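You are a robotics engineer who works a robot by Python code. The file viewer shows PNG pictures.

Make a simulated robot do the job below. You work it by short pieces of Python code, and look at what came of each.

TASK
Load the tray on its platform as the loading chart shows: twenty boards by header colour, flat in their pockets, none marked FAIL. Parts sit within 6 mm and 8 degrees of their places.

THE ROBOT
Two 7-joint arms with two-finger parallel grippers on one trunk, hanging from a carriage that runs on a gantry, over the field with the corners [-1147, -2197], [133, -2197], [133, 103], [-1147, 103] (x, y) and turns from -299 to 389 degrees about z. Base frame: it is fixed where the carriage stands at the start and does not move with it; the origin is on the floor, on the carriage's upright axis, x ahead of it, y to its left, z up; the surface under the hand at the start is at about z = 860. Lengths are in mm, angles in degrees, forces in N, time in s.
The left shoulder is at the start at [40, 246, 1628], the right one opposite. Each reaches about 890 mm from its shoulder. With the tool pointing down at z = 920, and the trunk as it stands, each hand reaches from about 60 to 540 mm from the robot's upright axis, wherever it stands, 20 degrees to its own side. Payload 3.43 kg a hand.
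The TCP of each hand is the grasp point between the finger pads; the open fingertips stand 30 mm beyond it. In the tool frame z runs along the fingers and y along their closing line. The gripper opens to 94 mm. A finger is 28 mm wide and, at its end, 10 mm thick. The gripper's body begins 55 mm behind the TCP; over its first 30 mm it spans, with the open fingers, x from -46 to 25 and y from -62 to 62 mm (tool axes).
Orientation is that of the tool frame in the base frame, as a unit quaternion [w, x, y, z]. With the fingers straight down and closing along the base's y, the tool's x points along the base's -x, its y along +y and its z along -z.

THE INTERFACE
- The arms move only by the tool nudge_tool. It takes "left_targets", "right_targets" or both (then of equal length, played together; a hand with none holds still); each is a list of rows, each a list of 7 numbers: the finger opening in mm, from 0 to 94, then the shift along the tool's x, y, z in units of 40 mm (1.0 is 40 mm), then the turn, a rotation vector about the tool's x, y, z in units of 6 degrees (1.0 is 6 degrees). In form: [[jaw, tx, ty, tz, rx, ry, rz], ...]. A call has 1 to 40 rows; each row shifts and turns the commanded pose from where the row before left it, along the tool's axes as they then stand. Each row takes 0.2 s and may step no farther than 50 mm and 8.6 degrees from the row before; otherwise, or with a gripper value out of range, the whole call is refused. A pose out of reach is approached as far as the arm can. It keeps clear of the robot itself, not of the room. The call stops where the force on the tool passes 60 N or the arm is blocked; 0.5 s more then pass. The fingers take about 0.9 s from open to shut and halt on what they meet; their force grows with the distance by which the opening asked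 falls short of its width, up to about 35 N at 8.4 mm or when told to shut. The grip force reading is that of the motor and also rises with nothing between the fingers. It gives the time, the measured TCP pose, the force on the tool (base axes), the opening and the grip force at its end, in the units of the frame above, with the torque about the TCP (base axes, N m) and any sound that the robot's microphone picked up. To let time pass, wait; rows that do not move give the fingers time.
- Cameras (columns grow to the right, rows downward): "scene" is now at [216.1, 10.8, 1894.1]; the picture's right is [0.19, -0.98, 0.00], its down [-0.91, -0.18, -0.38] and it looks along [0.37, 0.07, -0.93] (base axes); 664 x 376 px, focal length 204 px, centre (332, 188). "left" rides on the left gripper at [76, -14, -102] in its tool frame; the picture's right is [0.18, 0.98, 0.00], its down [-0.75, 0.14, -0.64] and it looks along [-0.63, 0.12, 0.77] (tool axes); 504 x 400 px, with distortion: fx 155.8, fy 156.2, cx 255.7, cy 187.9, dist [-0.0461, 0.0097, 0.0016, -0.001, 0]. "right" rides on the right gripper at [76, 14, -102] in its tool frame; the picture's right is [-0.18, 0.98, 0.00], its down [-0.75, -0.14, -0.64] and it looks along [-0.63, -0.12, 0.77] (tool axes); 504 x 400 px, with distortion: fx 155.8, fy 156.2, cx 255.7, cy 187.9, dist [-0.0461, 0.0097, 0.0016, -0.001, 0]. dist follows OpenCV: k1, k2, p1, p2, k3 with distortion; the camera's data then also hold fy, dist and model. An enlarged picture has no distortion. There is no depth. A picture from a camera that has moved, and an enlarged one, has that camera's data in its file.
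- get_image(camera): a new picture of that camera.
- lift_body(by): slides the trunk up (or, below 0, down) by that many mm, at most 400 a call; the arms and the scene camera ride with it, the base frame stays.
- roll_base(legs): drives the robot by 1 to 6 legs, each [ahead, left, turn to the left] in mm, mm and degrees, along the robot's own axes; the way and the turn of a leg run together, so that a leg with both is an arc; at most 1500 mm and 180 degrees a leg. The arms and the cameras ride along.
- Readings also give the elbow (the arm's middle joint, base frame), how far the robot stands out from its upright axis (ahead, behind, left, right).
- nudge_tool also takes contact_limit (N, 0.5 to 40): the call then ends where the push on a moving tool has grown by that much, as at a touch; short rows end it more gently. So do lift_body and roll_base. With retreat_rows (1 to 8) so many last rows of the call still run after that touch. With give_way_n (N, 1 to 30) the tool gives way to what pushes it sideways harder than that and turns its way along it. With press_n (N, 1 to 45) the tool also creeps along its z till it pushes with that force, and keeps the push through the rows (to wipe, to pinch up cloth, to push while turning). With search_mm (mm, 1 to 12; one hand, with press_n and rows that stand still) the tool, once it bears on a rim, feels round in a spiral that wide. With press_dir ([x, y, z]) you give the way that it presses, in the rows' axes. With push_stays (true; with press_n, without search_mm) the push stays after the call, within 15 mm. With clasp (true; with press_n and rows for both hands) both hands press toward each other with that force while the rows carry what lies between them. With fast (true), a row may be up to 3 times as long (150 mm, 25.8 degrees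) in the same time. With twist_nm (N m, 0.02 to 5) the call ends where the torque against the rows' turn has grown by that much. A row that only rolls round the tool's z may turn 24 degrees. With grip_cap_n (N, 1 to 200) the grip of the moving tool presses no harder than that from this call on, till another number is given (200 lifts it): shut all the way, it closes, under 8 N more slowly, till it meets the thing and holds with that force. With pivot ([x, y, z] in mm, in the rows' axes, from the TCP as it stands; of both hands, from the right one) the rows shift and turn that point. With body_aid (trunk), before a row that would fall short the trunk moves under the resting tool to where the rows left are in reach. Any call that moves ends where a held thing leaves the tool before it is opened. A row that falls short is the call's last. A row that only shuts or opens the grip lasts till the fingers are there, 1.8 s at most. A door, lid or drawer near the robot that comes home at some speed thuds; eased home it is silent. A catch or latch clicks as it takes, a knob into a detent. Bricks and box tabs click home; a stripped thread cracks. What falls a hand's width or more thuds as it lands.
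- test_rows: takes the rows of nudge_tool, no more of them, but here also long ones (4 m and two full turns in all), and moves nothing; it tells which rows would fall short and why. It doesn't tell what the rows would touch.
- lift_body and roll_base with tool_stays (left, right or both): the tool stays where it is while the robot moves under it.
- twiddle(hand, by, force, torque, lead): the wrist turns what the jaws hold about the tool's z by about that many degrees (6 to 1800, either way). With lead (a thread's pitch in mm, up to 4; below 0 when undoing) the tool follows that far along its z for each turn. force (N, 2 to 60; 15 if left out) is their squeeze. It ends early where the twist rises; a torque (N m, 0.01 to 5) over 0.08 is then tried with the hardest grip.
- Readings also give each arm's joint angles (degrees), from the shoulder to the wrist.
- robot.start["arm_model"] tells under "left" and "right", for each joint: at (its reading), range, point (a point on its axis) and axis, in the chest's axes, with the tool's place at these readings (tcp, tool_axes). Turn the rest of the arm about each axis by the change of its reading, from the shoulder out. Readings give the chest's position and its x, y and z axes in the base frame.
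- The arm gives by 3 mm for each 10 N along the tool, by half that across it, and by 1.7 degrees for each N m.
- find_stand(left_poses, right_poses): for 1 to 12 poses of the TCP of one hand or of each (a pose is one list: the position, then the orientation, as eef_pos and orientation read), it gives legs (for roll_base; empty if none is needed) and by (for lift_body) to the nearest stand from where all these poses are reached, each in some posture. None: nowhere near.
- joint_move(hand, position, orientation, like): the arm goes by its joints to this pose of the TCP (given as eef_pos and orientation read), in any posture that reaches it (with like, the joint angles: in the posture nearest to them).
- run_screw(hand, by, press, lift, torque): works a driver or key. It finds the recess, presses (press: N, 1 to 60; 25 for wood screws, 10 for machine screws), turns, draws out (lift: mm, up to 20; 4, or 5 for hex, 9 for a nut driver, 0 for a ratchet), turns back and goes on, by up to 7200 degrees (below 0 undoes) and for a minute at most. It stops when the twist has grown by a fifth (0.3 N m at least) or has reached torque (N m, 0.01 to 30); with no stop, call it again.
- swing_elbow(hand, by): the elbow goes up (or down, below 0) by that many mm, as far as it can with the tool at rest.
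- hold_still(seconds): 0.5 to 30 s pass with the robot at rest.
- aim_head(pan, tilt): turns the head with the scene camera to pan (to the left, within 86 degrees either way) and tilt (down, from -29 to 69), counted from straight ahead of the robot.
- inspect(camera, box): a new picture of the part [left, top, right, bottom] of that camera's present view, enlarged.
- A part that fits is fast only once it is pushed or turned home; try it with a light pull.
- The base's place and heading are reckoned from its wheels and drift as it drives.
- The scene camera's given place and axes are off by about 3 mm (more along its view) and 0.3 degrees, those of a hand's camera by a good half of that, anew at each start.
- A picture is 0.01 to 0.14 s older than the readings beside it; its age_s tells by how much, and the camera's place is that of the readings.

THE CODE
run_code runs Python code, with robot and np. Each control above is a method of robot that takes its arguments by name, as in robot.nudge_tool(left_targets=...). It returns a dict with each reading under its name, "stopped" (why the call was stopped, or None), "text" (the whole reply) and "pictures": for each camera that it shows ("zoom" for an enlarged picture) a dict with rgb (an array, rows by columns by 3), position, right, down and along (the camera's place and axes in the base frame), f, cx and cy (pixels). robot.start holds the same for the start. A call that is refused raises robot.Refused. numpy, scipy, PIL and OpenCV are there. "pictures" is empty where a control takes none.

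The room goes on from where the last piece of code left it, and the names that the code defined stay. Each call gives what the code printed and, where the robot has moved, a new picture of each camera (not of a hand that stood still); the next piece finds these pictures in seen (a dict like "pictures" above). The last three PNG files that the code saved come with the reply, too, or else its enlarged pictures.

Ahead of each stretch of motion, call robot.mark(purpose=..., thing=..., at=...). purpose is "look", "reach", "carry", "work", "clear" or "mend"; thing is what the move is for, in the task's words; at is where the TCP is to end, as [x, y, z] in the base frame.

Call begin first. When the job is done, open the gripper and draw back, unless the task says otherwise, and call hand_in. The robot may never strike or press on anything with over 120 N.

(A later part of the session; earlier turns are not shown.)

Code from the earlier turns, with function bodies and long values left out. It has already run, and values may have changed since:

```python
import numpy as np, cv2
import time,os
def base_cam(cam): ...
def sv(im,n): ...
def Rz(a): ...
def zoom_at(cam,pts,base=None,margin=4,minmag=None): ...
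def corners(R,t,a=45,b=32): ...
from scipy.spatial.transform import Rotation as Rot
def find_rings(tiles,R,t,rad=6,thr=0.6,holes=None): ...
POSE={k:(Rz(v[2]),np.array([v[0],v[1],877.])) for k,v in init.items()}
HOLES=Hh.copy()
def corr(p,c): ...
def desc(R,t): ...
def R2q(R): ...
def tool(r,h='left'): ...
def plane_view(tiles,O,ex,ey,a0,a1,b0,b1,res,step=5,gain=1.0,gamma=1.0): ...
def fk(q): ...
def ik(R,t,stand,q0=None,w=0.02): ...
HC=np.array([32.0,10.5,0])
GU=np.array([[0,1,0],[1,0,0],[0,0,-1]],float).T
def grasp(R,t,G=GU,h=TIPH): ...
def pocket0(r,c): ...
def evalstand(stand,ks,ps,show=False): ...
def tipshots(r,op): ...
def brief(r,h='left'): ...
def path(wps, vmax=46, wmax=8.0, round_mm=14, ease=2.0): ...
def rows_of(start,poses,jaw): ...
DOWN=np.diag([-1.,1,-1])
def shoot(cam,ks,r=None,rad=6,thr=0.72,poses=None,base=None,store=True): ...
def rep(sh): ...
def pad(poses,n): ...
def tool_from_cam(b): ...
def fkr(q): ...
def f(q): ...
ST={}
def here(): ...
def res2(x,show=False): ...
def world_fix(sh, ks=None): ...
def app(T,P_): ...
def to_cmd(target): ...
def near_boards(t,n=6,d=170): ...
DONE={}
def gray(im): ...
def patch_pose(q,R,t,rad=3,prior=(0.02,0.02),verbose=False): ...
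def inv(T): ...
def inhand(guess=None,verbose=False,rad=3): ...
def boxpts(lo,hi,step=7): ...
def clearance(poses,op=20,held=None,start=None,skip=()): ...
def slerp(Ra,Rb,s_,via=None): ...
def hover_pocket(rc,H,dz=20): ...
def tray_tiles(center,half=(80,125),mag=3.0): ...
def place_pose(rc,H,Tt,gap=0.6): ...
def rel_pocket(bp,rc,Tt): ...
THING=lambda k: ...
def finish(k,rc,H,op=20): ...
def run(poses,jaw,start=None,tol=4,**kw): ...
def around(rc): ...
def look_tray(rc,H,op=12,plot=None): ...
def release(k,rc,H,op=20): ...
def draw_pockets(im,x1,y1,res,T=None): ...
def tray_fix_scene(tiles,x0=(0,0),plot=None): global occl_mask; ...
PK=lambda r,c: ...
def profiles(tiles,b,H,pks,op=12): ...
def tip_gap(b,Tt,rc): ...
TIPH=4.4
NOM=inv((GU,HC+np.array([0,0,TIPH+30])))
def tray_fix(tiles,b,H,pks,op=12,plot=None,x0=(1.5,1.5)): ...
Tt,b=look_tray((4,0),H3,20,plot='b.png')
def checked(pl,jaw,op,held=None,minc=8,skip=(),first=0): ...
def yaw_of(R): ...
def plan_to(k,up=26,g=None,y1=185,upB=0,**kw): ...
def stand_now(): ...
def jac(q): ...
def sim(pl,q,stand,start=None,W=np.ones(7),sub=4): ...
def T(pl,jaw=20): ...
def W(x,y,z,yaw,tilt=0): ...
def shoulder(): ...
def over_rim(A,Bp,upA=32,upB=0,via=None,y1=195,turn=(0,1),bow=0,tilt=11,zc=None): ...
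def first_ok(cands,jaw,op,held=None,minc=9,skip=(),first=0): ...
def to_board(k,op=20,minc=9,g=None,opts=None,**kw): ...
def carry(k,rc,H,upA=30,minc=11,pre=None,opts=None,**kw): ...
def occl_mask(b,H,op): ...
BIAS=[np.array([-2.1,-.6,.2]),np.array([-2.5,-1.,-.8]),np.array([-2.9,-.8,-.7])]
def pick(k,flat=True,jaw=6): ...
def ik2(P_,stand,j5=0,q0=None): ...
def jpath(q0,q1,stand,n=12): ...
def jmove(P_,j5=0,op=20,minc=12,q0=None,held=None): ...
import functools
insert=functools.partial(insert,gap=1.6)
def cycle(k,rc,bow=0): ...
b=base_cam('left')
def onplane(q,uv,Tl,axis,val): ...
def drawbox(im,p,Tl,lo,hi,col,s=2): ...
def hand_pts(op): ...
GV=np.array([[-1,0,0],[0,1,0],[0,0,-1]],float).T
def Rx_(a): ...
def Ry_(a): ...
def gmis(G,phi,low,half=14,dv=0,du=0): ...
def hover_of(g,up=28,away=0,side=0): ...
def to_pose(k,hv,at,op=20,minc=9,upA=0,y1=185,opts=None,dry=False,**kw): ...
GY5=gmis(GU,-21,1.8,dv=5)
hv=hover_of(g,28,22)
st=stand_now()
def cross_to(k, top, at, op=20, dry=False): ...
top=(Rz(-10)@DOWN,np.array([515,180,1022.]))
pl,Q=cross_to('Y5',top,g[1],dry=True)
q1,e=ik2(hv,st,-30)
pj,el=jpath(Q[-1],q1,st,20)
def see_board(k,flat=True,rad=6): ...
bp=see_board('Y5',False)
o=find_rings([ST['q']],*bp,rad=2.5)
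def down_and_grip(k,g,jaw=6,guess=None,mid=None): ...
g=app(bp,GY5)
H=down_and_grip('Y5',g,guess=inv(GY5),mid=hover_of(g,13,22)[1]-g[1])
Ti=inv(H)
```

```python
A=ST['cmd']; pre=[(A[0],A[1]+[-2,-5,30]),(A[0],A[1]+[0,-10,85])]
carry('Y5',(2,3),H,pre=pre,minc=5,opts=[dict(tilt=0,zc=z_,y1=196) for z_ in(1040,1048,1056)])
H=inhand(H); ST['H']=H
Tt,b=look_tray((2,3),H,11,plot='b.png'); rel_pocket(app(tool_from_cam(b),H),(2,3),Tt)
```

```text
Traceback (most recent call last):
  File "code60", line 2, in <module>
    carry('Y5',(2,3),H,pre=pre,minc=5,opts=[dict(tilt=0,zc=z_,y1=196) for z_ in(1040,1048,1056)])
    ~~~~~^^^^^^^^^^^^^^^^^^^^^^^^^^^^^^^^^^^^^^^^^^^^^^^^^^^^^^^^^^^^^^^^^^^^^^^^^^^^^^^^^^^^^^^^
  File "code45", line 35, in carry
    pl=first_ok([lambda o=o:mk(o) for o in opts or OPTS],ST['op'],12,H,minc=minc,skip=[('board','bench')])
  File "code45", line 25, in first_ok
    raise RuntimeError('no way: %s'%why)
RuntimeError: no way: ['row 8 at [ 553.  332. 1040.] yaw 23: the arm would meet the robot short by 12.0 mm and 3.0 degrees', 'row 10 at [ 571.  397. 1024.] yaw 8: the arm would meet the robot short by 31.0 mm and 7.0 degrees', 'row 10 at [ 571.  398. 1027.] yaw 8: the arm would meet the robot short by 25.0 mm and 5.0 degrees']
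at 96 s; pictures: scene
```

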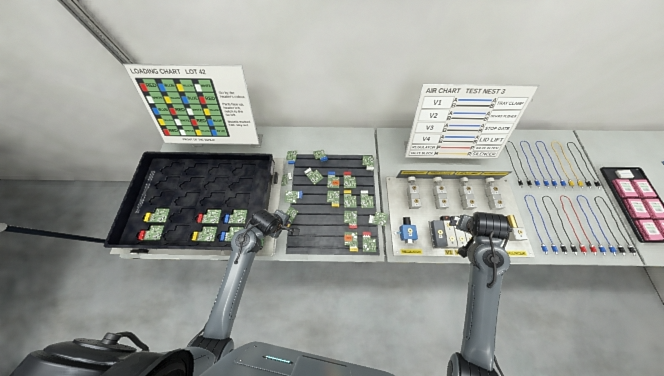

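```python
st=stand_now(); A=ST['cmd']
for rc in((2,3),(0,2),(1,1)):
    hv=hover_pocket(rc,H,19); print(rc,np.round(hv[1]))
    for j5 in(-75,-60,-45,-30,-15,0):
        q1,e=ik2(hv,st,j5); print('   ',j5,np.round(q1),round(e,2),'elbow',np.round(fk(q1)[2][3]))
    for turn in((0,1),(0,.5),(.5,1)):
        pl=path([A]+pre[:-1]+over_rim(pre[-1],hv,upA=0,tilt=0,zc=1042,y1=196,turn=turn),round_mm=8); Q=sim(pl,ST['r']['left_joint angles'],st,sub=1)
        print('  ',turn,len(pl),T(pl,6),'J2',np.round(Q[:,1]),'J5 end',round(Q[-1,4]))
```

```text
(2, 3) [578. 422. 996.]
    -75 [ -7.  11.  38. 102. -72. -67.  49.] 0.04 elbow [  24.  328. -330.]
    -60 [  0.  -5.  51. 104. -60. -78.  20.] 0.0 elbow [  62.  242. -340.]
    -45 [  2. -10.  53. 106. -45. -80.   2.] 0.0 elbow [  70.  212. -337.]
    -30 [  2. -13.  52. 107. -30. -81. -13.] 0.0 elbow [  74.  194. -334.]
    -15 [  3. -15.  50. 108. -15. -82. -27.] 0.0 elbow [  77.  182. -332.]
    0 [  4. -16.  48. 108.  -0. -82. -41.] 0.0 elbow [  83.  174. -330.]
   (0, 1) 12 row 8 at [ 553.  332. 1042.] yaw 23: the arm would meet the robot short by 11.0 mm and 2.0 degrees J2 [  0.  -4. -11. -15. -18. -19. -20. -20. -19. -14.  -9.  -7.] J5 end -55
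   (0, 0.5) 15 row 11 at [ 546.  310. 1042.] yaw 0: the arm would meet the robot short by 5.0 mm and 1.0 degrees J2 [  0.  -4. -10. -11. -12. -13. -13. -13. -13. -13. -15. -18. -14.  -7.  -5.] J5 end -59
   (0.5, 1) 15 row 12 at [ 570.  396. 1022.] yaw 16: the arm would meet the robot short by 18.0 mm and 7.0 degrees J2 [  0.  -4. -11. -20. -23. -24. -22. -21. -20. -19. -17. -14. -11.  -8.  -7.] J5 end -55
(0, 2) [718. 526. 996.]
    -75 [ 14.  41.  11.  63. -59. -45.  50.] 0.07 elbow [ 130.  472. -238.]
    -60 [ 14.  41.  11.  63. -59. -45.  50.] 0.01 elbow [ 130.  472. -238.]
    -45 [ 17.  20.  40.  67. -45. -68.  12.] 0.0 elbow [ 154.  382. -290.]
    -30 [ 19.  14.  46.  70. -30. -74.  -7.] 0.0 elbow [ 167.  348. -299.]
    -15 [ 21.  10.  48.  72. -15. -76. -24.] 0.0 elbow [ 179.  326. -300.]
    0 [ 24.   7.  49.  72.   0. -76. -40.] 0.0 elbow [ 192.  310. -298.]
   (0, 1) 14 OK J2 [  0.  -4. -11. -17. -18. -18. -16. -12.  -7.  -2.   5.  13.  19.  21.] J5 end -46
   (0, 0.5) 17 OK J2 [  0.  -4. -11. -13. -15. -15. -15. -14. -13. -11.  -9.  -5.   0.   7.  14.  19.  21.] J5 end -46
   (0.5, 1) 17 OK J2 [  0.  -4. -11. -19. -21. -21. -18. -14. -11.  -7.  -3.   1.   5.  10.  16.  20.  22.] J5 end -47
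(1, 1) [649. 632. 996.]
    -75 [  6.  41.  33.  58. -63. -45.  34.] 0.05 elbow [  91.  481. -241.]
    -60 [ 11.  32.  47.  59. -60. -59.  18.] 0.0 elbow [ 112.  444. -267.]
    -45 [ 17.  21.  61.  64. -45. -73.  -8.] 0.0 elbow [ 144.  395. -288.]
    -30 [ 20.  17.  64.  68. -30. -77. -26.] 0.0 elbow [ 161.  371. -293.]
    -15 [ 22.  14.  65.  69. -15. -79. -41.] 0.0 elbow [ 175.  355. -293.]
    0 [ 25.  12.  65.  70.   0. -79. -56.] 0.0 elbow [ 188.  346. -290.]
   (0, 1) 16 OK J2 [  0.  -4. -11. -17. -20. -21. -21. -19. -15. -11.  -6.   1.   7.  15.  20.  22.] J5 end -47
   (0, 0.5) 18 row 10 at [ 567.  366. 1042.] yaw 8: the arm would meet the robot short by 31.0 mm and 8.0 degrees J2 [  0.  -4. -11. -14. -17. -18. -18. -19. -19. -18. -16. -12.  -6.   0.   7.  15.  20.  22.] J5 end -46
   (0.5, 1) 18 OK J2 [  0.  -4. -11. -19. -23. -24. -22. -19. -14. -11.  -7.  -3.   2.   6.  12.  17.  21.  23.] J5 end -48
at 96 s; pictures: scene
```

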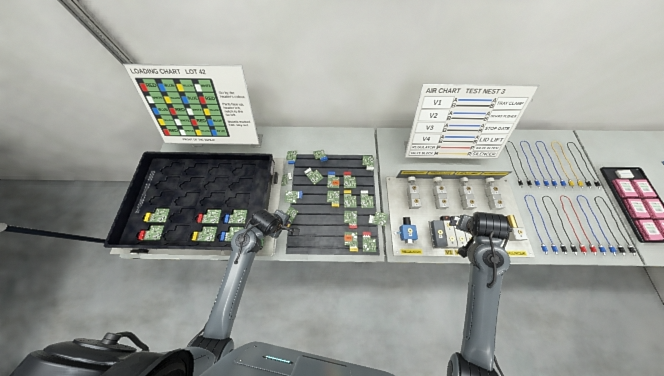

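```python
def Wl(x,y,z,yaw,lean,az=None):
    S=shoulder(); az=np.degrees(np.arctan2(y-S[1],x-S[0])) if az is None else az; u=Rz(az)[:,0]
    return (Rot.from_rotvec(np.cross(u,[0,0,1])*np.radians(lean)).as_matrix()@Rz(yaw)@DOWN,np.array([x,y,z],float))
def go(wps,jaw,op,held=None,minc=9,skip=(('board','bench'),),first=0,round_mm=10,dry=False,mark=None,**kw):
    pl=path([ST['cmd']]+wps,round_mm=round_mm,**kw); Q=sim(pl,ST['r']['left_joint angles'],stand_now(),sub=1)
    jw=jaw(len(pl)) if callable(jaw) else jaw
    cl=clearance(pl[first:],op,held,None if first else ST['cmd'],skip=skip); tx=T(pl,jw)
    print('  way',len(pl),tx,cl,'q min',np.round(Q.min(0)),'max',np.round(Q.max(0)))
    if dry: return pl,Q
    if tx!='OK' or cl[0][0]<minc: raise RuntimeError('not run')
    robot.mark(**mark); return run(pl,jw,tol=7)
hv=hover_pocket((0,2),H,19)
wps=[(A[0],A[1]+[-2,-5,28]),Wl(525,188,995,52,13,-5),Wl(570,198,1046,36,13,3),Wl(650,380,1046,12,15),Wl(700,485,1032,2,20,8),hv]
pl,Q=go(wps,6,12,H,dry=True); print(np.round(Q[:,1]))
```

```text
way 14 OK [(6.7, ('finger', 'plat')), (7.9, ('body', 'rimR')), (13.0, ('board', 'tray'))] q min [-18.  -7.   2.  66. -53. -98.  17.] max [ 16.  22.  41. 116. -29. -67.  94.]
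[ 0. -0.  1. -3. -6. -7. -7. -5. -2.  3.  9. 16. 21. 22.]
at 96 s; pictures: scene
```

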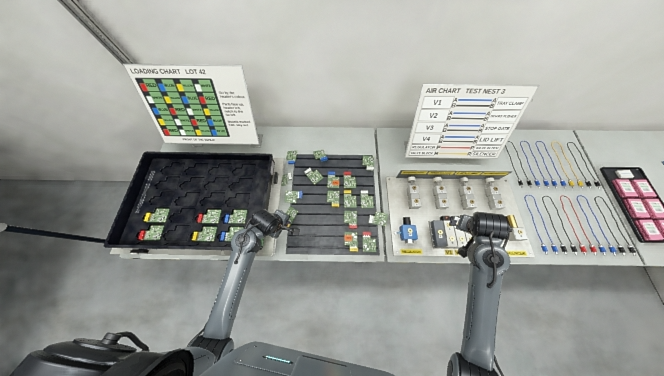

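```python
r=go(wps,6,12,H,minc=5,mark=dict(purpose='carry',thing='yellow board',at=[float(v) for v in hv[1]-[0,0,16]]))
H=inhand(H); ST['H']=H
Tt,b=look_tray((0,2),H,11,plot='b.png'); rel_pocket(app(tool_from_cam(b),H),(0,2),Tt)
```

```text
way 14 OK [(6.7, ('finger', 'plat')), (7.9, ('body', 'rimR')), (13.0, ('board', 'tray'))] q min [-18.  -7.   2.  66. -53. -98.  17.] max [ 16.  22.  41. 116. -29. -67.  94.]
t=99.5 n=14 at [718.3 525.4 993.8] err [ 0.2 -0.9 -1.7] [-0.1  0.2 -0.3] open 10.9 grip 20.4 F [0.4, 0.7, -1.0] q [16, 22, 37, 64, -47, -65, 16] elb [338, 393, 1199]  
  tool in board [31.89 26.17 34.89] turn [-21.17  -0.18   0.14]
  tray 44 edges [ 2.52  2.39 -1.84 -0.18] score 1.65 
  board in pocket (0, 2) du -3.2 dv 2.2, top -14.7 under the tray face, turn [0.1 0.  0.1]
at 100 s; pictures: scene, left, b.png
```

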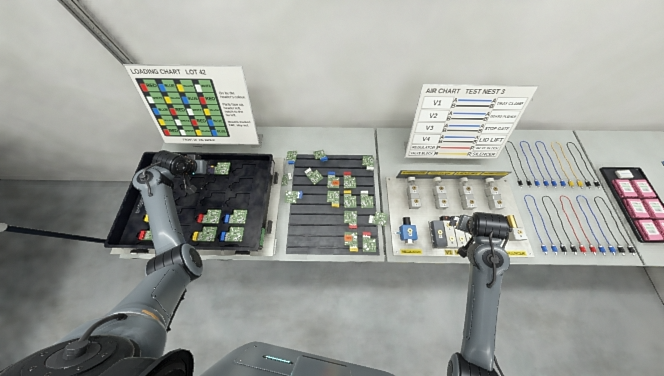

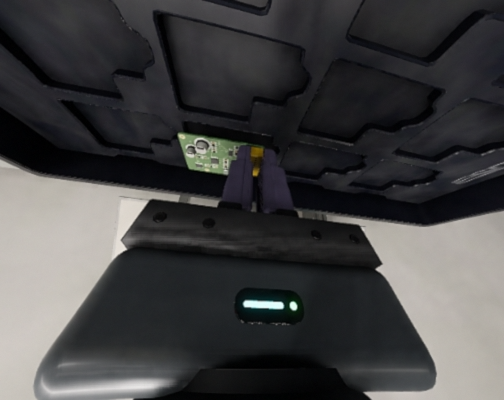

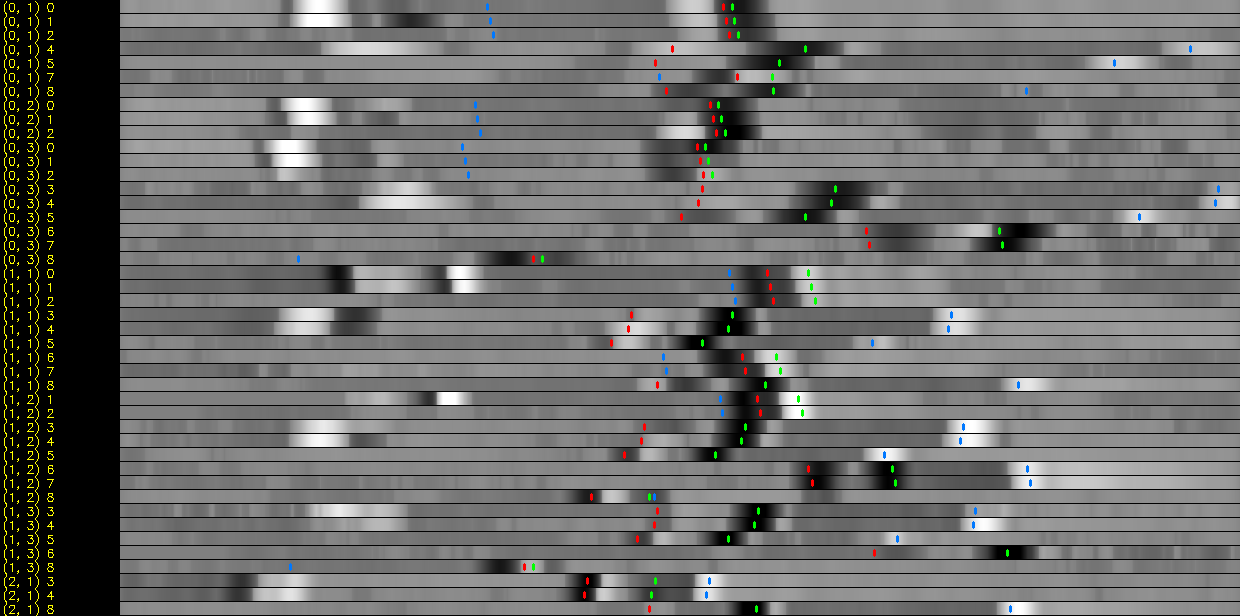

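```python
H=insert('Y5',(0,2),H,gap=0.6); ST['H']=H
def release(k,rc,H,op=20,drop=4.5):
    robot.mark(purpose='clear',thing=THING(k),at=[float(v) for v in ST['cmd'][1]])
    r=run([ST['cmd']],op,tol=8); ST['op']=op
    g=(H[0],H[1]+H[0]@np.array([0,0,-drop])); H3=inhand(g,rad=5)
    Tt,b=look_tray(rc,H3,op)
    d,a=rel_pocket(app(tool_from_cam(b),H3),rc,Tt); DONE[k]=(rc,d,a)
    sv(np.asarray(zoom_at('left',corners(*app(Tt,PK(*rc)),55,40),b)['rgb']).astype('uint8'),'placed_%s.png'%k)
    return d,a
def finish(k,rc,H,op=20,drop=4.5):
    d,a=release(k,rc,H,op,drop)
    if abs(4.4-d[2]-7.6)>1.2 or np.abs(a[:2]).max()>1.5: raise RuntimeError('not flat')
finish('Y5',(0,2),H,drop=6.3)
```

```text
tool in board [31.89 26.17 34.89] turn [-21.16  -0.18   0.14]
  tray 44 edges [ 2.5   2.39 -1.83 -0.19] score 1.65 
t=101.0 n=5 at [720.4 528.3 979. ] err [ 0.2 -1.3 -0.5] [-0.1  0.2 -0.1] open 10.9 grip 20.6 F [-0.9, -0.2, -0.7] q [16, 23, 35, 61, -44, -62, 14] elb [336, 395, 1200]  
  tool in board [31.9  26.23 34.98] turn [-21.14  -0.19   0.12]
  tray 44 edges [ 3.18  2.35 -0.81 -0.17] score 1.64 ('alt', array([ 2.9,  0.7, -0.4, -0.3]), 1.42)
  board in pocket (0, 2) du -0.3 dv 0.6, top 1.2 under the tray face, turn [0.  0.  0.1]
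  tips over the tray 0.7
t=101.8 n=1 at [720.3 528.4 979.3] err [ 0.1 -1.1 -0.2] [-0.1  0.2 -0.1] open 19.8 grip 0.0 F [0.5, 0.4, -0.3] q [16, 23, 35, 61, -44, -62, 15] elb [336, 395, 1200]  
  tool in board [32.33 25.64 41.24] turn [-21.11   0.13  -0.16]
  tray 46 edges [ 3.12  2.35 -0.74 -0.17] score 1.62 ('alt', array([ 2.9,  4.6, -0.4, -0.2]), 1.44)
  board in pocket (0, 2) du -0.2 dv 1.0, top 7.3 under the tray face, turn [-0.  -0.3  0.5]
at 102 s; pictures: scene, left, placed_Y5.png
```

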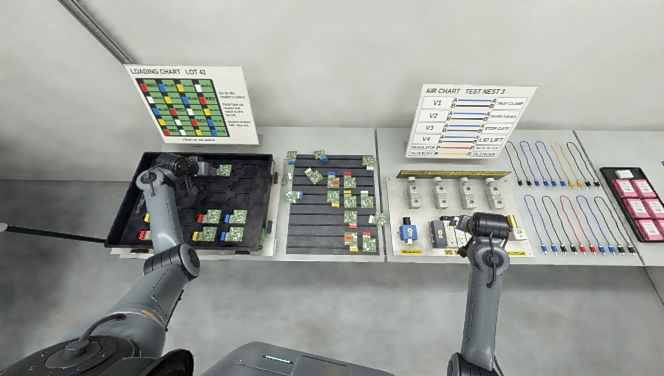

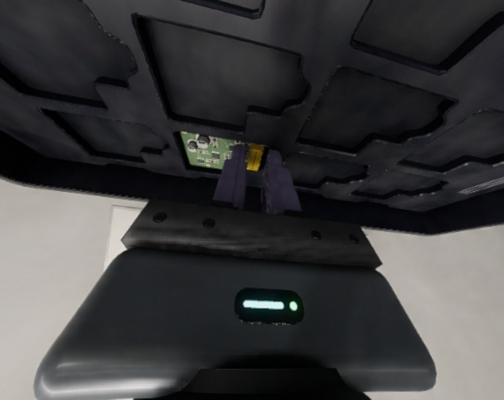

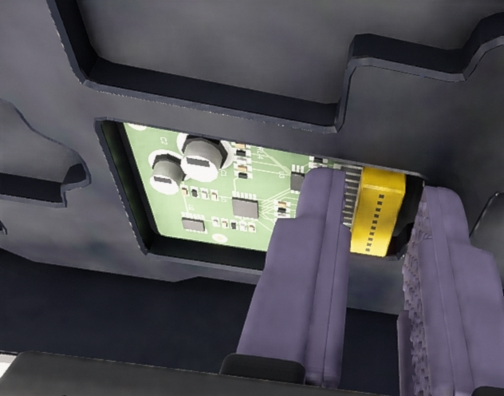

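```python
def plan_from(g,up=26,y1=185,lean=8,zc=1034,bow=0):
    # from a pocket to the hover over a board; the lean stays in the arm's plane
    A=ST['cmd']; hv=(g[0],g[1]-g[0][:,2]*up); a=A[1];b_=hv[1]; ya=yaw_of(A[0]); yb=yaw_of(g[0]); w=[(A[0],a+[0,0,22])]
    for y_ in (a[1]-50,(a[1]-50+y1)/2,y1):
        f=(a[1]-y_)/(a[1]-b_[1]); w.append(Wl(a[0]+f*(b_[0]-a[0])+bow*4*f*(1-f),y_,zc,ya+f*(yb-ya),lean if y_<a[1]-60 else lean*.6))
    return w+[hv]
g=grasp(*POSE['Y2'],h=TIPH)
for lean in(4,8,12):
    pl,Q=go(plan_from(g,lean=lean),20,20,first=1,dry=True)
```

```text
way 17 OK [(22.4, ('finger', 'rimR')), (30.8, ('finger', 'tray')), (46.2, ('finger', 'bench'))] q min [  10.   -7.  -23.   64.  -52. -103.   16.] max [ 27.  23.  39.  96.  -6. -65. 129.]
  way 16 OK [(21.1, ('finger', 'rimR')), (32.3, ('finger', 'tray')), (46.2, ('finger', 'bench'))] q min [  8.  -7. -23.  64. -52. -99.  16.] max [ 24.  23.  39.  98.  -4. -65. 127.]
  way 16 OK [(19.8, ('finger', 'rimR')), (32.8, ('finger', 'tray')), (46.2, ('finger', 'bench'))] q min [  5.  -7. -24.  64. -51. -95.  16.] max [ 22.  23.  38. 101.  -1. -65. 124.]
at 102 s; pictures: scene
```

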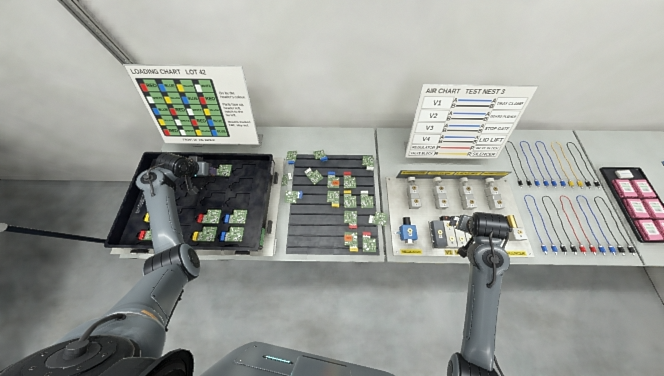

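```python
mk=lambda p,k,t:dict(purpose=p,thing=THING(k),at=[float(v) for v in t])
r=go(plan_from(g,lean=8),20,20,first=1,mark=mk('reach','Y2',g[1]))
insert=functools.partial(insert.func,gap=1.2)
H=pick('Y2'); ST['H']=H; carry('Y2',(1,1),H); H=insert('Y2',(1,1),H); ST['H']=H; finish('Y2',(1,1),H)
```

```text
way 16 OK [(21.1, ('finger', 'rimR')), (32.3, ('finger', 'tray')), (46.2, ('finger', 'bench'))] q min [  8.  -7. -23.  64. -52. -99.  16.] max [ 24.  23.  39.  98.  -4. -65. 127.]
t=105.5 n=16 at [604.7 -11.7 936.7] err [ 0.7 -0.1 -1. ] [ 0.1 -0.  -0. ] open 19.8 grip 0.0 F [0.5, -0.3, 0.5] q [15, -6, -23, 71, 1, -88, 122] elb [306, 193, 1169]  
  seen Y2 t [639.1  -2.6 876.5] yaw 178.6 pitch(header down) 0.1 roll -0.1 shift [ 3.  -0.8 -0.8]
  hover offset [-2.2  0.6 -0.2] usual [-2.2  0.6 -0.2]
t=107.2 n=5 at [607.4 -13.9 912. ] err [ 1.3 -1.6  0.1] [ 0.1 -0.  -0. ] open 19.8 grip 0.0 F [0.1, -0.4, 1.0] q [16, -7, -23, 65, 1, -83, 121] elb [312, 185, 1169]  
  tool in board [31.27 11.58 35.36] turn [ 0.04 -0.02 -0.04]
  off [-0.7  1.1  1. ]
t=108.6 n=1 at [607.4 -13.8 912.1] err [ 1.2 -1.6  0.2] [ 0.1  0.  -0. ] open 10.9 grip 20.9 F [0.2, 0.4, 0.5] q [16, -7, -23, 65, 1, -83, 121] elb [312, 185, 1169]  
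  tool in board [31.94 11.55 35.42] turn [ 0.09 -0.05  0.  ]
t=112.8 n=18 at [663.3 633.6 997.3] err [0.3 1.7 1.3] [ 0.1 -0.2  0.2] open 10.9 grip 20.3 F [0.1, -0.2, 0.6] q [27, 35, 39, 40, -43, -81, 2] elb [377, 444, 1258]  
  tool in board [31.96 11.65 35.47] turn [ 0.07 -0.02  0.02]
  tray 46 edges [ 3.1   4.18 -0.29 -0.08] score 1.86 ('alt', array([ 3.1,  2. , -0.2, -0.1]), 1.56)
t=114.4 n=5 at [666.3 632.8 976.7] err [ 0.5 -1.7  1. ] [ 0.3 -0.4 -0.2] open 10.9 grip 20.8 F [0.0, 0.5, -0.3] q [28, 36, 35, 34, -38, -76, -1] elb [385, 453, 1265]  
  tool in board [31.96 11.67 35.57] turn [ 0.1  -0.05  0.03]
  tray 43 edges [ 3.24  2.82 -0.53 -0.2 ] score 1.91 ('alt', array([ 3.2,  5. , -0.4, -0.2]), 1.57)
  board in pocket (1, 1) du -1.8 dv -0.1, top 4.4 under the tray face, turn [-0.2 -0.2 -0.2]
  tips over the tray 1.1
t=115.2 n=1 at [665.8 632.9 976.6] err [ 0.1 -1.6  0.9] [ 0.3 -0.4 -0.2] open 20.1 grip 0.1 F [-0.4, 0.2, 0.1] q [28, 36, 35, 34, -38, -76, -1] elb [384, 457, 1268]  
  tool in board [31.76 11.78 38.77] turn [ 0.12 -0.29  0.03]
  tray 43 edges [ 3.35  2.76 -0.47 -0.2 ] score 1.95 ('alt', array([ 3.3,  4. , -0.1, -0.2]), 1.64)
  board in pocket (1, 1) du -1.6 dv 0.3, top 7.7 under the tray face, turn [-0.2  0.  -0.2]
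at 115 s; pictures: scene, left, placed_Y2.png
```

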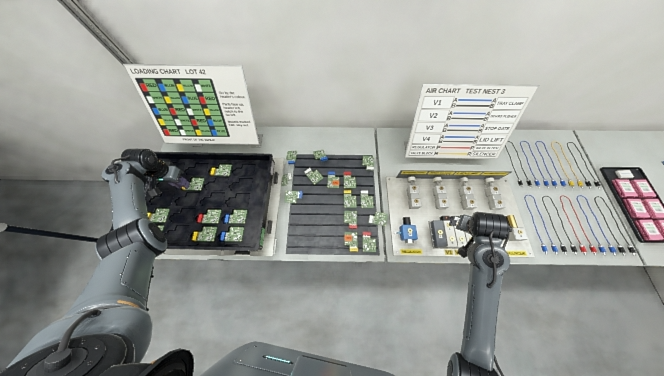

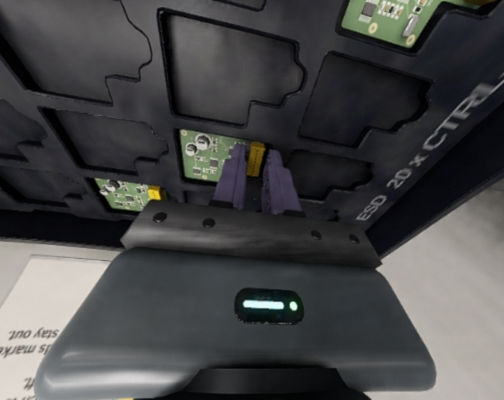

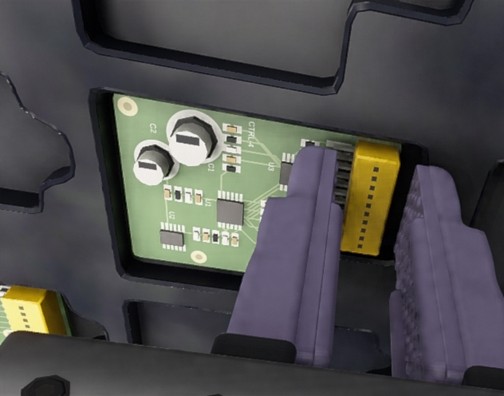

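```python
def leg_to(x,y,th):
    bx,by,t0,_=stand_now(); dth=th-t0; d=Rz(-(t0+dth/2))@np.array([x-bx,y-by,0]); k=1 if abs(dth)<1e-3 else np.radians(dth/2)/np.sin(np.radians(dth/2))
    return [float(d[0]*k),float(d[1]*k),float(dth)]
def base_T(a,b):
    R=Rz(b[2]-a[2]); return R,np.array([b[0],b[1],0])-R@np.array([a[0],a[1],0])
def roll_to(x,y,th):
    a=stand_now(); r=robot.roll_base(legs=[leg_to(x,y,th)]); ST['r']=r; b=stand_now(); print('stand',b,r['stopped'])
    ST['at']=here(); ST['cmd']=app(base_T(a,b),ST['cmd']); BIAS.clear(); print('  cmd',np.round(ST['cmd'][1],1),'at',np.round(ST['at'][1],1),'yaw',round(yaw_of(ST['cmd'][0]),2),round(yaw_of(ST['at'][0]),2)); return r
stC=(131,-60,-20,1483); Tb=base_T(stand_now(),stC)
post=(Rz(65)@DOWN,np.array([535,20,1000.])); pre_=app(inv(Tb),post); print(pre_[1],yaw_of(pre_[0]))
A=ST['cmd']
wps=[(A[0],A[1]+[0,0,22]),Wl(652,585,1034,6,5),Wl(585,390,1034,40,11),Wl(522,215,1030,68,11),Wl(*pre_[1],yaw_of(pre_[0]),7)]
pl,Q=go(wps,20,20,first=1,dry=True)
for k,G in(('R2',GU),('R5',GU),('W5',GU),('W4',GU),('Y3',GU),('W2',GU),('B3',GV)):
    g=grasp(*POSE[k],G=G,h=TIPH); print(k,[(j5,np.round(ik2(g,stC,j5)[0]).tolist()) for j5 in(-20,20)])
for rc in((2,1),(1,3),(4,1),(3,1),(2,3),(2,2),(1,2)): print(rc,np.round(ik2(grasp(*PK(*rc)),stC,0)[0]),ik2(grasp(*PK(*rc)),stC,0)[1]>0.5)
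```

```text
[ 503.71  180.91 1000.  ] 75.1
  way 14 OK [(17.4, ('finger', 'rimR')), (34.8, ('finger', 'tray')), (58.2, ('finger', 'clampN'))] q min [ -15.  -15.    8.   38.  -58. -101.    1.] max [ 28.  36.  55. 121. -41. -79. 115.]
R2 [(-20, [-5.0, 2.0, -20.0, 94.0, -20.0, -88.0, 148.0]), (20, [-5.0, 2.0, -27.0, 94.0, 20.0, -88.0, 115.0])]
R5 [(-20, [-1.0, 1.0, -29.0, 90.0, -20.0, -88.0, -22.0]), (20, [-2.0, 0.0, -36.0, 90.0, 20.0, -88.0, -55.0])]
W5 [(-20, [12.0, 8.0, -43.0, 82.0, -20.0, -81.0, 72.0]), (20, [8.0, 3.0, -44.0, 82.0, 20.0, -81.0, 33.0])]
W4 [(-20, [23.0, -3.0, -15.0, 58.0, -20.0, -81.0, -34.0]), (20, [22.0, -9.0, -14.0, 58.0, 20.0, -81.0, -72.0])]
Y3 [(-20, [15.0, -0.0, -7.0, 70.0, -20.0, -85.0, -42.0]), (20, [15.0, -4.0, -9.0, 70.0, 20.0, -85.0, -78.0])]
W2 [(-20, [24.0, 10.0, 13.0, 55.0, -20.0, -80.0, -27.0]), (20, [25.0, 4.0, 15.0, 55.0, 20.0, -80.0, -65.0])]
B3 [(-20, [-7.0, 4.0, 16.0, 93.0, -20.0, -75.0, -68.0]), (20, [-3.0, -6.0, 19.0, 93.0, 20.0, -75.0, -112.0])]
(2, 1) [ 11.  35.  71.  48.  -0. -85. -55.] False
(1, 3) [ 10.  13.  52.  78.   0. -95. -33.] False
(4, 1) [  1.  22.  87.  71.  -0. -93. -67.] False
(3, 1) [  5.  27.  79.  62.  -0. -90. -61.] False
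(2, 3) [  3.   5.  58.  91.  -0. -97. -38.] False
(2, 2) [  8.  18.  66.  75.   0. -94. -48.] False
(1, 2) [ 15.  25.  59.  60.  -0. -89. -42.] False
at 115 s; pictures: scene
```

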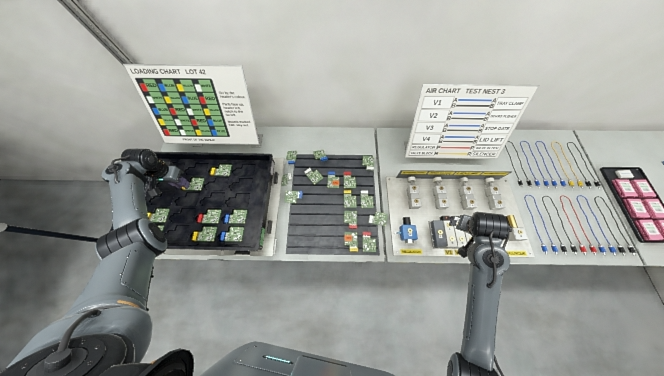

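```python
def lean_R(p,lf,ls):
    S=shoulder(); u=(p-S)*[1,1,0]; u/=np.linalg.norm(u); n=np.cross(u,[0,0,1])
    return Rot.from_rotvec(np.radians(lf)*n+np.radians(ls)*u).as_matrix()
def best_way(build,op,held=None,minc=10,first=0,skip=(('board','bench'),),jaw=20,grid_=None,round_mm=12):
    c=[]; st=stand_now(); q0=ST['r']['left_joint angles']
    for par in grid_ or [(lf,ls,bow) for lf in(0,5,9,13) for ls in(-8,-4,0,4,8) for bow in(0,40,80)]:
        pl=path([ST['cmd']]+build(*par),round_mm=round_mm); Q=sim(pl,q0,st,sub=1)
        j2=Q[:,1]; j6=Q[:,5]
        s_=1.5*max(0,min(-3,j2[0],j2[-1])-j2.min())+1.2*max(0,min(-99,j6[0],j6[-1])-j6.min())+0.12*np.hypot(par[0],par[1])+0.012*abs(par[2])+0.15*max(0,np.abs(Q[:,4]).max()-40)+0.25*len(pl)+0.5*max(0,25-Q[:,3].min())
        c.append((s_,par,pl,Q))
    c.sort(key=lambda a:a[0]); why=[]
    for s_,par,pl,Q in c[:12]:
        cl=clearance(pl[first:],op,held,None if first else ST['cmd'],skip=skip)
        if cl[0][0]<minc: why.append((par,cl[0])); continue
        tx=T(pl,jaw(len(pl)) if callable(jaw) else jaw)
        if tx!='OK': why.append((par,tx)); continue
        print('  way',par,len(pl),cl[0],'J2 %.0f J6 %.0f J5 %.0f..%.0f'%(Q[:,1].min(),Q[:,5].min(),Q[:,4].min(),Q[:,4].max()),why or ''); return pl
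    raise RuntimeError('no way %s'%why)
def mids(Ra,a,Rb,b_,y1,y2,zc,lf,ls,bow,ya=None,yb=None,n=4):
    # from a (rack side) to b_ (tray side)
    ya=yaw_of(Ra) if ya is None else ya; yb=yaw_of(Rb) if yb is None else yb
    ta=Rot.from_matrix(Ra@(Rz(ya)@DOWN).T).as_rotvec(); tb=Rot.from_matrix(Rb@(Rz(yb)@DOWN).T).as_rotvec()
    ys=np.linspace(y1,y2,n); P_=[]
    for y_ in ys:
        f=np.clip((y_-a[1])/(b_[1]-a[1]),0,1); P_.append(np.array([a[0]+f*(b_[0]-a[0])+bow*4*f*(1-f),y_,zc]))
    d=np.cumsum(np.linalg.norm(np.diff([a]+P_+[b_],axis=0),axis=1)); d/=d[-1]; w=[]
    for i,p in enumerate(P_):
        wt=np.interp(p[1],[y1,max(y1+1,min(430,y2-1)),y2],[1,1,.55]); base=Rot.from_rotvec((1-wt)*tb).as_matrix()
        w.append((base@lean_R(p,lf*wt,ls*wt)@Rz(ya+d[i]*(yb-ya))@DOWN,p))
    return w
def to_hover(k,hv,at,op=20,y1=185,minc=10,zc=1034,yaw=None,extra=()):
    A=ST['cmd']; a=A[1]+[0,0,22]; jaw=lambda n:np.interp(np.arange(n),[2,5],[ST['op'],op]); e0=extra[0] if extra else hv
    build=lambda lf,ls,bow:[(A[0],a)]+mids(e0[0],e0[1],A[0],a,y1,a[1]-45,zc,lf,ls,bow,ya=yaw)[::-1]+list(extra)+[hv]
    pl=best_way(build,op,None,minc,1,jaw=jaw); robot.mark(**mk('reach',k,at)); r=run(pl,jaw(len(pl)),tol=7); ST['op']=op; return r
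def to_board(k,op=20,G=GU,**kw):
    g=grasp(*POSE[k],G=G,h=TIPH); return to_hover(k,(g[0],g[1]-g[0][:,2]*26),g[1],op,**kw)
def carry(k,rc,H,pre=None,y1=192,minc=11,zc=1038,round_mm=12):
    hv=hover_pocket(rc,H,19); A=ST['cmd']; pre=pre or [(A[0],A[1]+[0,0,30])]
    build=lambda lf,ls,bow:pre+mids(pre[-1][0],pre[-1][1],hv[0],hv[1],y1,hv[1][1]-40,zc+0.7*np.hypot(lf,ls),lf,ls,bow)+[hv]
    pl=best_way(build,ST['r']['left_opening'],H,minc,jaw=ST['op'],round_mm=round_mm); robot.mark(**mk('carry',k,hv[1]-[0,0,18])); return run(pl,ST['op'],tol=7)
g=grasp(*POSE['R2'],h=TIPH); t0=time.time()
r=to_hover('R2',(pre_[0],pre_[1]+[20,0,5]),g[1],y1=222); print(time.time()-t0)
robot.mark(**mk('reach','R2',g[1])); r=roll_to(131,-60,-20)
```

```text
way (5, 4, 80) 14 (22.0, ('finger', 'rimR')) J2 -5 J6 -104 J5 -48..-19 
t=119.1 n=14 at [ 525.   181.6 1006.6] err [1.2 0.7 1.6] [ 0.  -0.2  0.1] open 20.1 grip 0.0 F [-0.4, -0.4, 0.6] q [-9, -3, 1, 112, -15, -103, 98] elb [173, 246, 1147]  
13.763088464736938
stand (130.8, -62.2, -20.2, 1483.4) None
  cmd [ 554.8   12.8 1005. ] at [ 558.6   16.7 1005.8] yaw 64.8 65.15
at 121 s; pictures: scene, right, left
```

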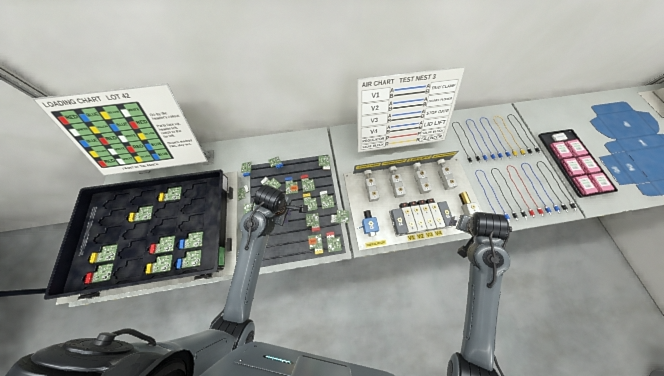

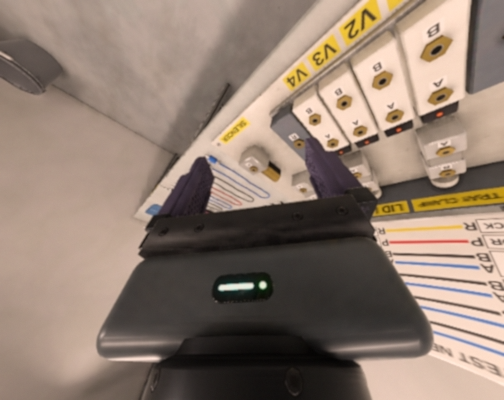

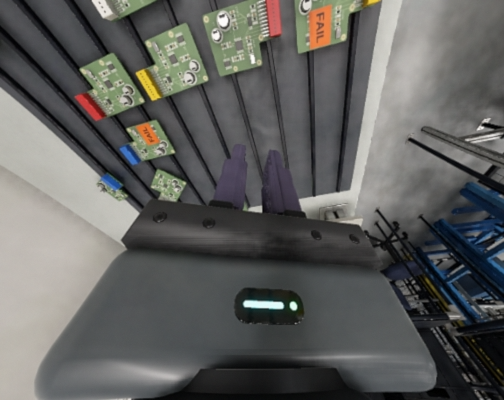

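```python
def anchor(ks):
    sh=shoot('left',ks,ST['r'],rad=7); Tf=world_fix(sh); at=tool_from_cam(sh['base']); tr=app(inv(Tf),at)
    print('  true',np.round(tr[1],1),round(yaw_of(tr[0]),2),'cmd was',np.round(ST['cmd'][1],1),round(yaw_of(ST['cmd'][0]),2))
    dy=yaw_of(tr[0])-yaw_of(ST['cmd'][0]); ST['cmd']=(Rz(dy)@ST['cmd'][0],np.array([tr[1][0],tr[1][1],ST['cmd'][1][2]])); return Tf
Tf=anchor(['R2','YF','Y3','R1','W4','BF','W2']); print(app(Tf,PK(2,2))[1]-PK(2,2)[1])
g=grasp(*POSE['R2'],h=TIPH)
r=go([(g[0],g[1]+[0,0,26])],20,20,mark=mk('reach','R2',g[1]))
H=pick('R2'); ST['H']=H; carry('R2',(2,1),H); H=insert('R2',(2,1),H); ST['H']=H; finish('R2',(2,1),H)
```

```text
fix 21 pts [ 3.79  0.29 -0.17  0.07 -0.03 -0.09] rms 0.03
  true [ 554.8   16.5 1006. ] 65.24 cmd was [ 554.8   12.8 1005. ] 64.8
[4.56 0.28 0.47]
  way 5 OK [(46.2, ('finger', 'bench')), (131.2, ('body', 'bench')), (162.2, ('cam', 'bench'))] q min [ -10.   -3.  -22.   99.  -15. -102.  102.] max [ -6.   2.  -0. 112.  -4. -92. 134.]
t=122.1 n=5 at [511.6 -87.8 938. ] err [ 1.5 -0.8  0.3] [ 0.1 -0.4  0.1] open 20.1 grip 0.0 F [-0.8, 0.2, 0.2] q [-5, 3, -23, 99, -1, -92, 132] elb [246, 164, 1142]  
  seen R2 t [545.  -78.1 877.5] yaw 178.0 pitch(header down) -0.0 roll -0.0 shift [ 2.5 -0.4  0.3]
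  hover offset [-1.1 -0.4  0.1] usual [-1.1 -0.4  0.1]
t=123.8 n=5 at [513.  -88.3 912.3] err [ 1.8 -1.6  0.7] [ 0.2 -0.3  0.2] open 20.1 grip 0.0 F [-0.4, 0.1, 0.5] q [-5, 2, -22, 94, 0, -88, 131] elb [251, 156, 1141]  
  tool in board [30.95 10.9  36.01] turn [-0.1  -0.06  0.03]
  off [-1.   0.4  1.6]
t=125.3 n=1 at [513.  -88.3 911.7] err [ 1.9 -1.6  0.1] [-0.3 -0.2  0.1] open 11.0 grip 21.1 F [0.4, -0.3, -0.2] q [-5, 2, -22, 94, -1, -88, 131] elb [245, 157, 1142]  
  tool in board [31.91 10.37 35.74] turn [ 0.4  -0.14  0.27]
  way (13, 8, 40) 20 (13.0, ('board', 'tray')) J2 -2 J6 -99 J5 -40..-1 
t=129.8 n=20 at [597.5 630.8 998.6] err [ 3.3 -1.5  2.2] [ 0.3 -0.3  0.1] open 10.9 grip 21.1 F [0.0, -0.1, 0.0] q [7, 40, 72, 44, -39, -83, -17] elb [372, 372, 1249]  
  tool in board [31.94 10.46 35.79] turn [ 0.39 -0.09  0.09]
  tray 50 edges [ 1.54  3.58  0.01 -0.05] score 1.72 ('alt', array([ 1.5,  6.1,  0. , -0.1]), 1.46)
t=131.2 n=5 at [595.7 635.6 976.1] err [ 3.3 -1.7  1. ] [ 0.1 -0.2 -0. ] open 10.9 grip 20.8 F [0.6, -0.4, -0.8] q [7, 43, 69, 36, -35, -78, -20] elb [374, 382, 1261]  
  tool in board [31.91 10.51 35.91] turn [ 0.4  -0.16  0.09]
  tray 42 edges [ 2.78  3.34 -1.   -0.11] score 1.80 ('alt', array([ 2.8,  5.4, -0.8, -0.1]), 1.57)
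  board in pocket (2, 1) du -0.1 dv 1.3, top 4.8 under the tray face, turn [ 0.1  0.2 -0.1]
  tips over the tray 0.9
t=131.9 n=1 at [595.2 636.1 976.1] err [ 2.8 -1.2  1. ] [ 0.1 -0.2 -0. ] open 19.8 grip 0.0 F [-0.7, -1.0, -1.1] q [7, 43, 69, 36, -35, -78, -20] elb [377, 382, 1261]  
  tool in board [31.93 10.72 37.88] turn [ 0.63 -0.14  0.22]
  tray 43 edges [ 2.49  3.67  0.07 -0.08] score 1.75 ('alt', array([ 2.5,  5.8,  0.3, -0.1]), 1.55)
  board in pocket (2, 1) du 0.0 dv 1.2, top 7.7 under the tray face, turn [-0.1  0.2 -0.2]
at 132 s; pictures: scene, left, placed_R2.png
```

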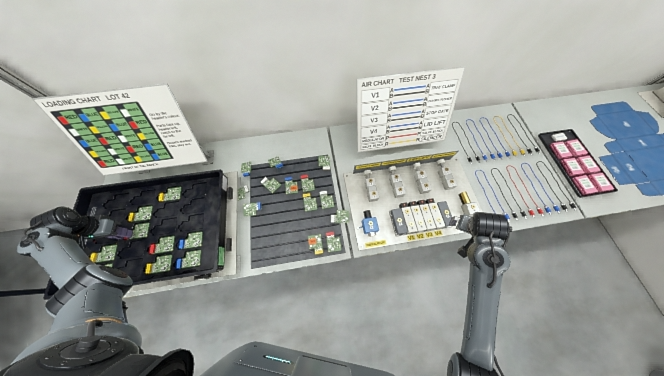

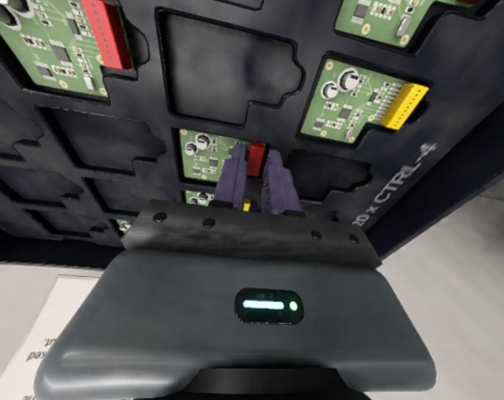

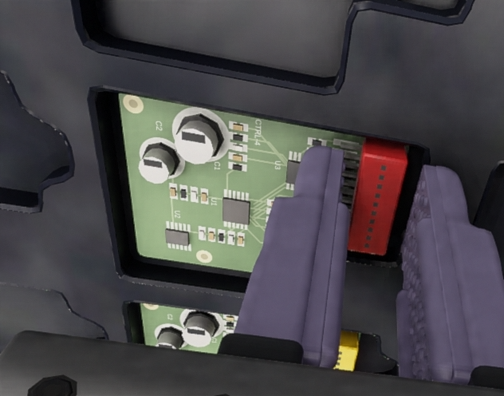

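```python
TIPH=3.9; NOM=inv((GU,HC+np.array([0,0,TIPH+30]))); ST['x0']=(2.5,3.2)
def cycle(k,rc,flat=True):
    print('==',k,rc); to_board(k); H=pick(k,flat); ST['H']=H; carry(k,rc,H); H=insert(k,rc,H); ST['H']=H; finish(k,rc,H)
cycle('W5',(4,1),False)
cycle('R5',(1,3))
```

```text
== W5 (4, 1)
  way (13, 8, 80) 21 (18.7, ('finger', 'rimR')) J2 1 J6 -97 J5 -48..-27 
t=136.6 n=21 at [ 535.8 -168.   933.9] err [ 1.6 -1.8  0.9] [ 0.3 -0.4 -0.1] open 19.8 grip 0.0 F [0.1, 0.3, 0.4] q [10, 7, -41, 87, -19, -85, 69] elb [341, 149, 1155]  
  seen W5 t [ 552.5 -199.5  874.1] yaw 79.8 pitch(header down) -3.7 roll -10.7 shift [ 2.1 -0.9 -0.5]
  hover offset [-0.5 -0.5  1. ] usual [-0.  -0.8  1.7]
t=138.4 n=6 at [ 542.2 -167.3  905.8] err [ 2.6 -2.2 -0.4] [-0.1 -0.4  0.1] open 19.8 grip 0.0 F [0.7, 1.3, 0.2] q [12, 7, -42, 81, -22, -80, 73] elb [350, 144, 1158]  
  tool in board [32.98 10.35 33.05] turn [-0.16  0.68  0.18]
  off [ 1.  -0.2 -0.8]
t=139.8 n=1 at [ 542.2 -167.3  905.7] err [ 2.6 -2.2 -0.5] [-0.1 -0.4  0.1] open 10.9 grip 20.5 F [-0.1, 0.9, 0.6] q [12, 7, -43, 81, -22, -80, 73] elb [350, 144, 1158]  
  tool in board [32.09 10.29 33.25] turn [-0.07  0.31  0.13]
  way (13, 8, 80) 22 (11.8, ('finger', 'bench')) J2 -7 J6 -101 J5 -37..-23 
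t=144.6 n=22 at [457.2 631.8 994.3] err [ 2.9 -1.3  0.4] [ 0.2 -0.2  0.1] open 10.9 grip 20.7 F [-1.1, 0.5, -0.2] q [1, 24, 93, 70, -33, -95, -40] elb [315, 308, 1185]  
  tool in board [32.12 10.37 33.31] turn [-0.05  0.29  0.07]
  tray 22 edges [ 1.42  2.68 -1.31  0.09] score 1.59 ('alt', array([ 1. ,  3.8, -0.4,  0. ]), 1.58)
t=145.9 n=5 at [455.6 636.4 976.4] err [ 2.9 -0.7  0.8] [-0.1 -0.3 -0.1] open 10.9 grip 20.5 F [-0.4, -0.6, -1.1] q [0, 25, 92, 65, -32, -91, -40] elb [310, 318, 1187]  
  tool in board [32.11 10.37 33.31] turn [-0.06  0.28  0.07]
  tray 17 edges [ 0.77  3.56 -0.99 -0.24] score 1.82 
  board in pocket (4, 1) du -0.2 dv -0.7, top 1.8 under the tray face, turn [-0.1  0.3  0.2]
  tips over the tray 1.2
t=146.7 n=1 at [455.3 636.2 976. ] err [ 2.7 -0.9  0.4] [-0.1 -0.3 -0.1] open 19.7 grip 0.0 F [0.0, 0.0, -0.2] q [0, 25, 92, 65, -32, -91, -40] elb [310, 318, 1187]  
  tool in board [32.19 10.48 38.45] turn [-0.06  0.56 -0.05]
  tray 19 edges [ 0.71  3.61 -0.94 -0.23] score 1.84 ('alt', array([ 0.2,  6.1,  0.4, -0.2]), 1.7)
  board in pocket (4, 1) du -0.4 dv -0.7, top 7.5 under the tray face, turn [-0.  -0.   0.3]
== R5 (1, 3)
  way (13, 8, 80) 21 (19.4, ('finger', 'rimR')) J2 -10 J6 -99 J5 -60..-33 
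t=151.4 n=21 at [ 483.6 -143.1  938.3] err [2.8 0.8 1.1] [ 0.  -0.4 -0.1] open 19.7 grip 0.1 F [-0.3, -0.6, 0.0] q [1, -2, -20, 89, -59, -92, 7] elb [276, 116, 1145]  
  seen R5 t [ 450.3 -153.4  877.7] yaw -1.3 pitch(header down) 0.0 roll -0.2 shift [1.8 0.3 0.4]
  hover offset [1.  0.5 0.7] usual [ 0.1 -0.2  1.2]
t=153.0 n=5 at [ 480.8 -143.4  911.8] err [0.5 0.7 1.6] [ 0.2 -0.3 -0.2] open 19.7 grip 0.2 F [0.2, -0.3, 0.3] q [4, 1, -25, 84, -55, -86, 9] elb [298, 131, 1145]  
  tool in board [31.55 10.71 34.31] turn [ 0.23  0.09 -0.09]
  off [-0.4  0.2  0.4]
t=154.3 n=1 at [ 482.  -143.6  910.6] err [1.7 0.5 0.4] [-0.2 -0.3 -0.2] open 11.2 grip 21.0 F [-0.8, -0.4, -0.3] q [4, 1, -25, 84, -55, -86, 9] elb [298, 130, 1145]  
  tool in board [32.03 11.16 34.24] turn [-0.25  0.13  0.26]
  way (13, 8, 80) 17 (13.0, ('board', 'tray')) J2 -5 J6 -101 J5 -61..-40 
t=159.8 n=17 at [665.1 421.  996.7] err [ 2.6 -0.5  1.9] [ 0.2 -0.2 -0.3] open 11.1 grip 20.7 F [-0.2, 0.6, -0.2] q [10, 13, 51, 80, 0, -97, -33] elb [361, 224, 1168]  
  tool in board [32.02 11.2  34.37] turn [-0.23  0.09  0.13]
  tray 58 edges [ 2.5   1.01 -0.69 -0.1 ] score 1.70 
t=161.2 n=5 at [663.7 422.8 975.7] err [ 1.4 -0.1  0.9] [-0.1 -0.3  0.1] open 11.1 grip 20.7 F [-0.1, 0.6, -0.2] q [10, 13, 52, 77, 0, -94, -33] elb [362, 224, 1168]  
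  tool in board [32.02 11.21 34.41] turn [-0.21  0.08  0.1 ]
  tray 44 edges [ 1.73  2.43 -0.95 -0.14] score 2.01 
  board in pocket (1, 3) du -1.1 dv 0.1, top 3.6 under the tray face, turn [-0.1  0.3  0.5]
  tips over the tray 0.4
t=161.9 n=1 at [663.8 422.8 975.8] err [ 1.5 -0.1  1.1] [-0.1 -0.3  0.1] open 19.8 grip 0.1 F [0.3, -0.2, -0.7] q [10, 13, 52, 77, 0, -94, -33] elb [362, 224, 1168]  
  tool in board [32.14 11.1  38.43] turn [-0.22  0.26 -0.02]
  tray 46 edges [ 1.74  2.44 -0.93 -0.14] score 1.96 
  board in pocket (1, 3) du -1.1 dv 0.1, top 7.6 under the tray face, turn [-0.1  0.1  0.6]
at 162 s; pictures: scene, left, placed_W5.png, placed_R5.png
```

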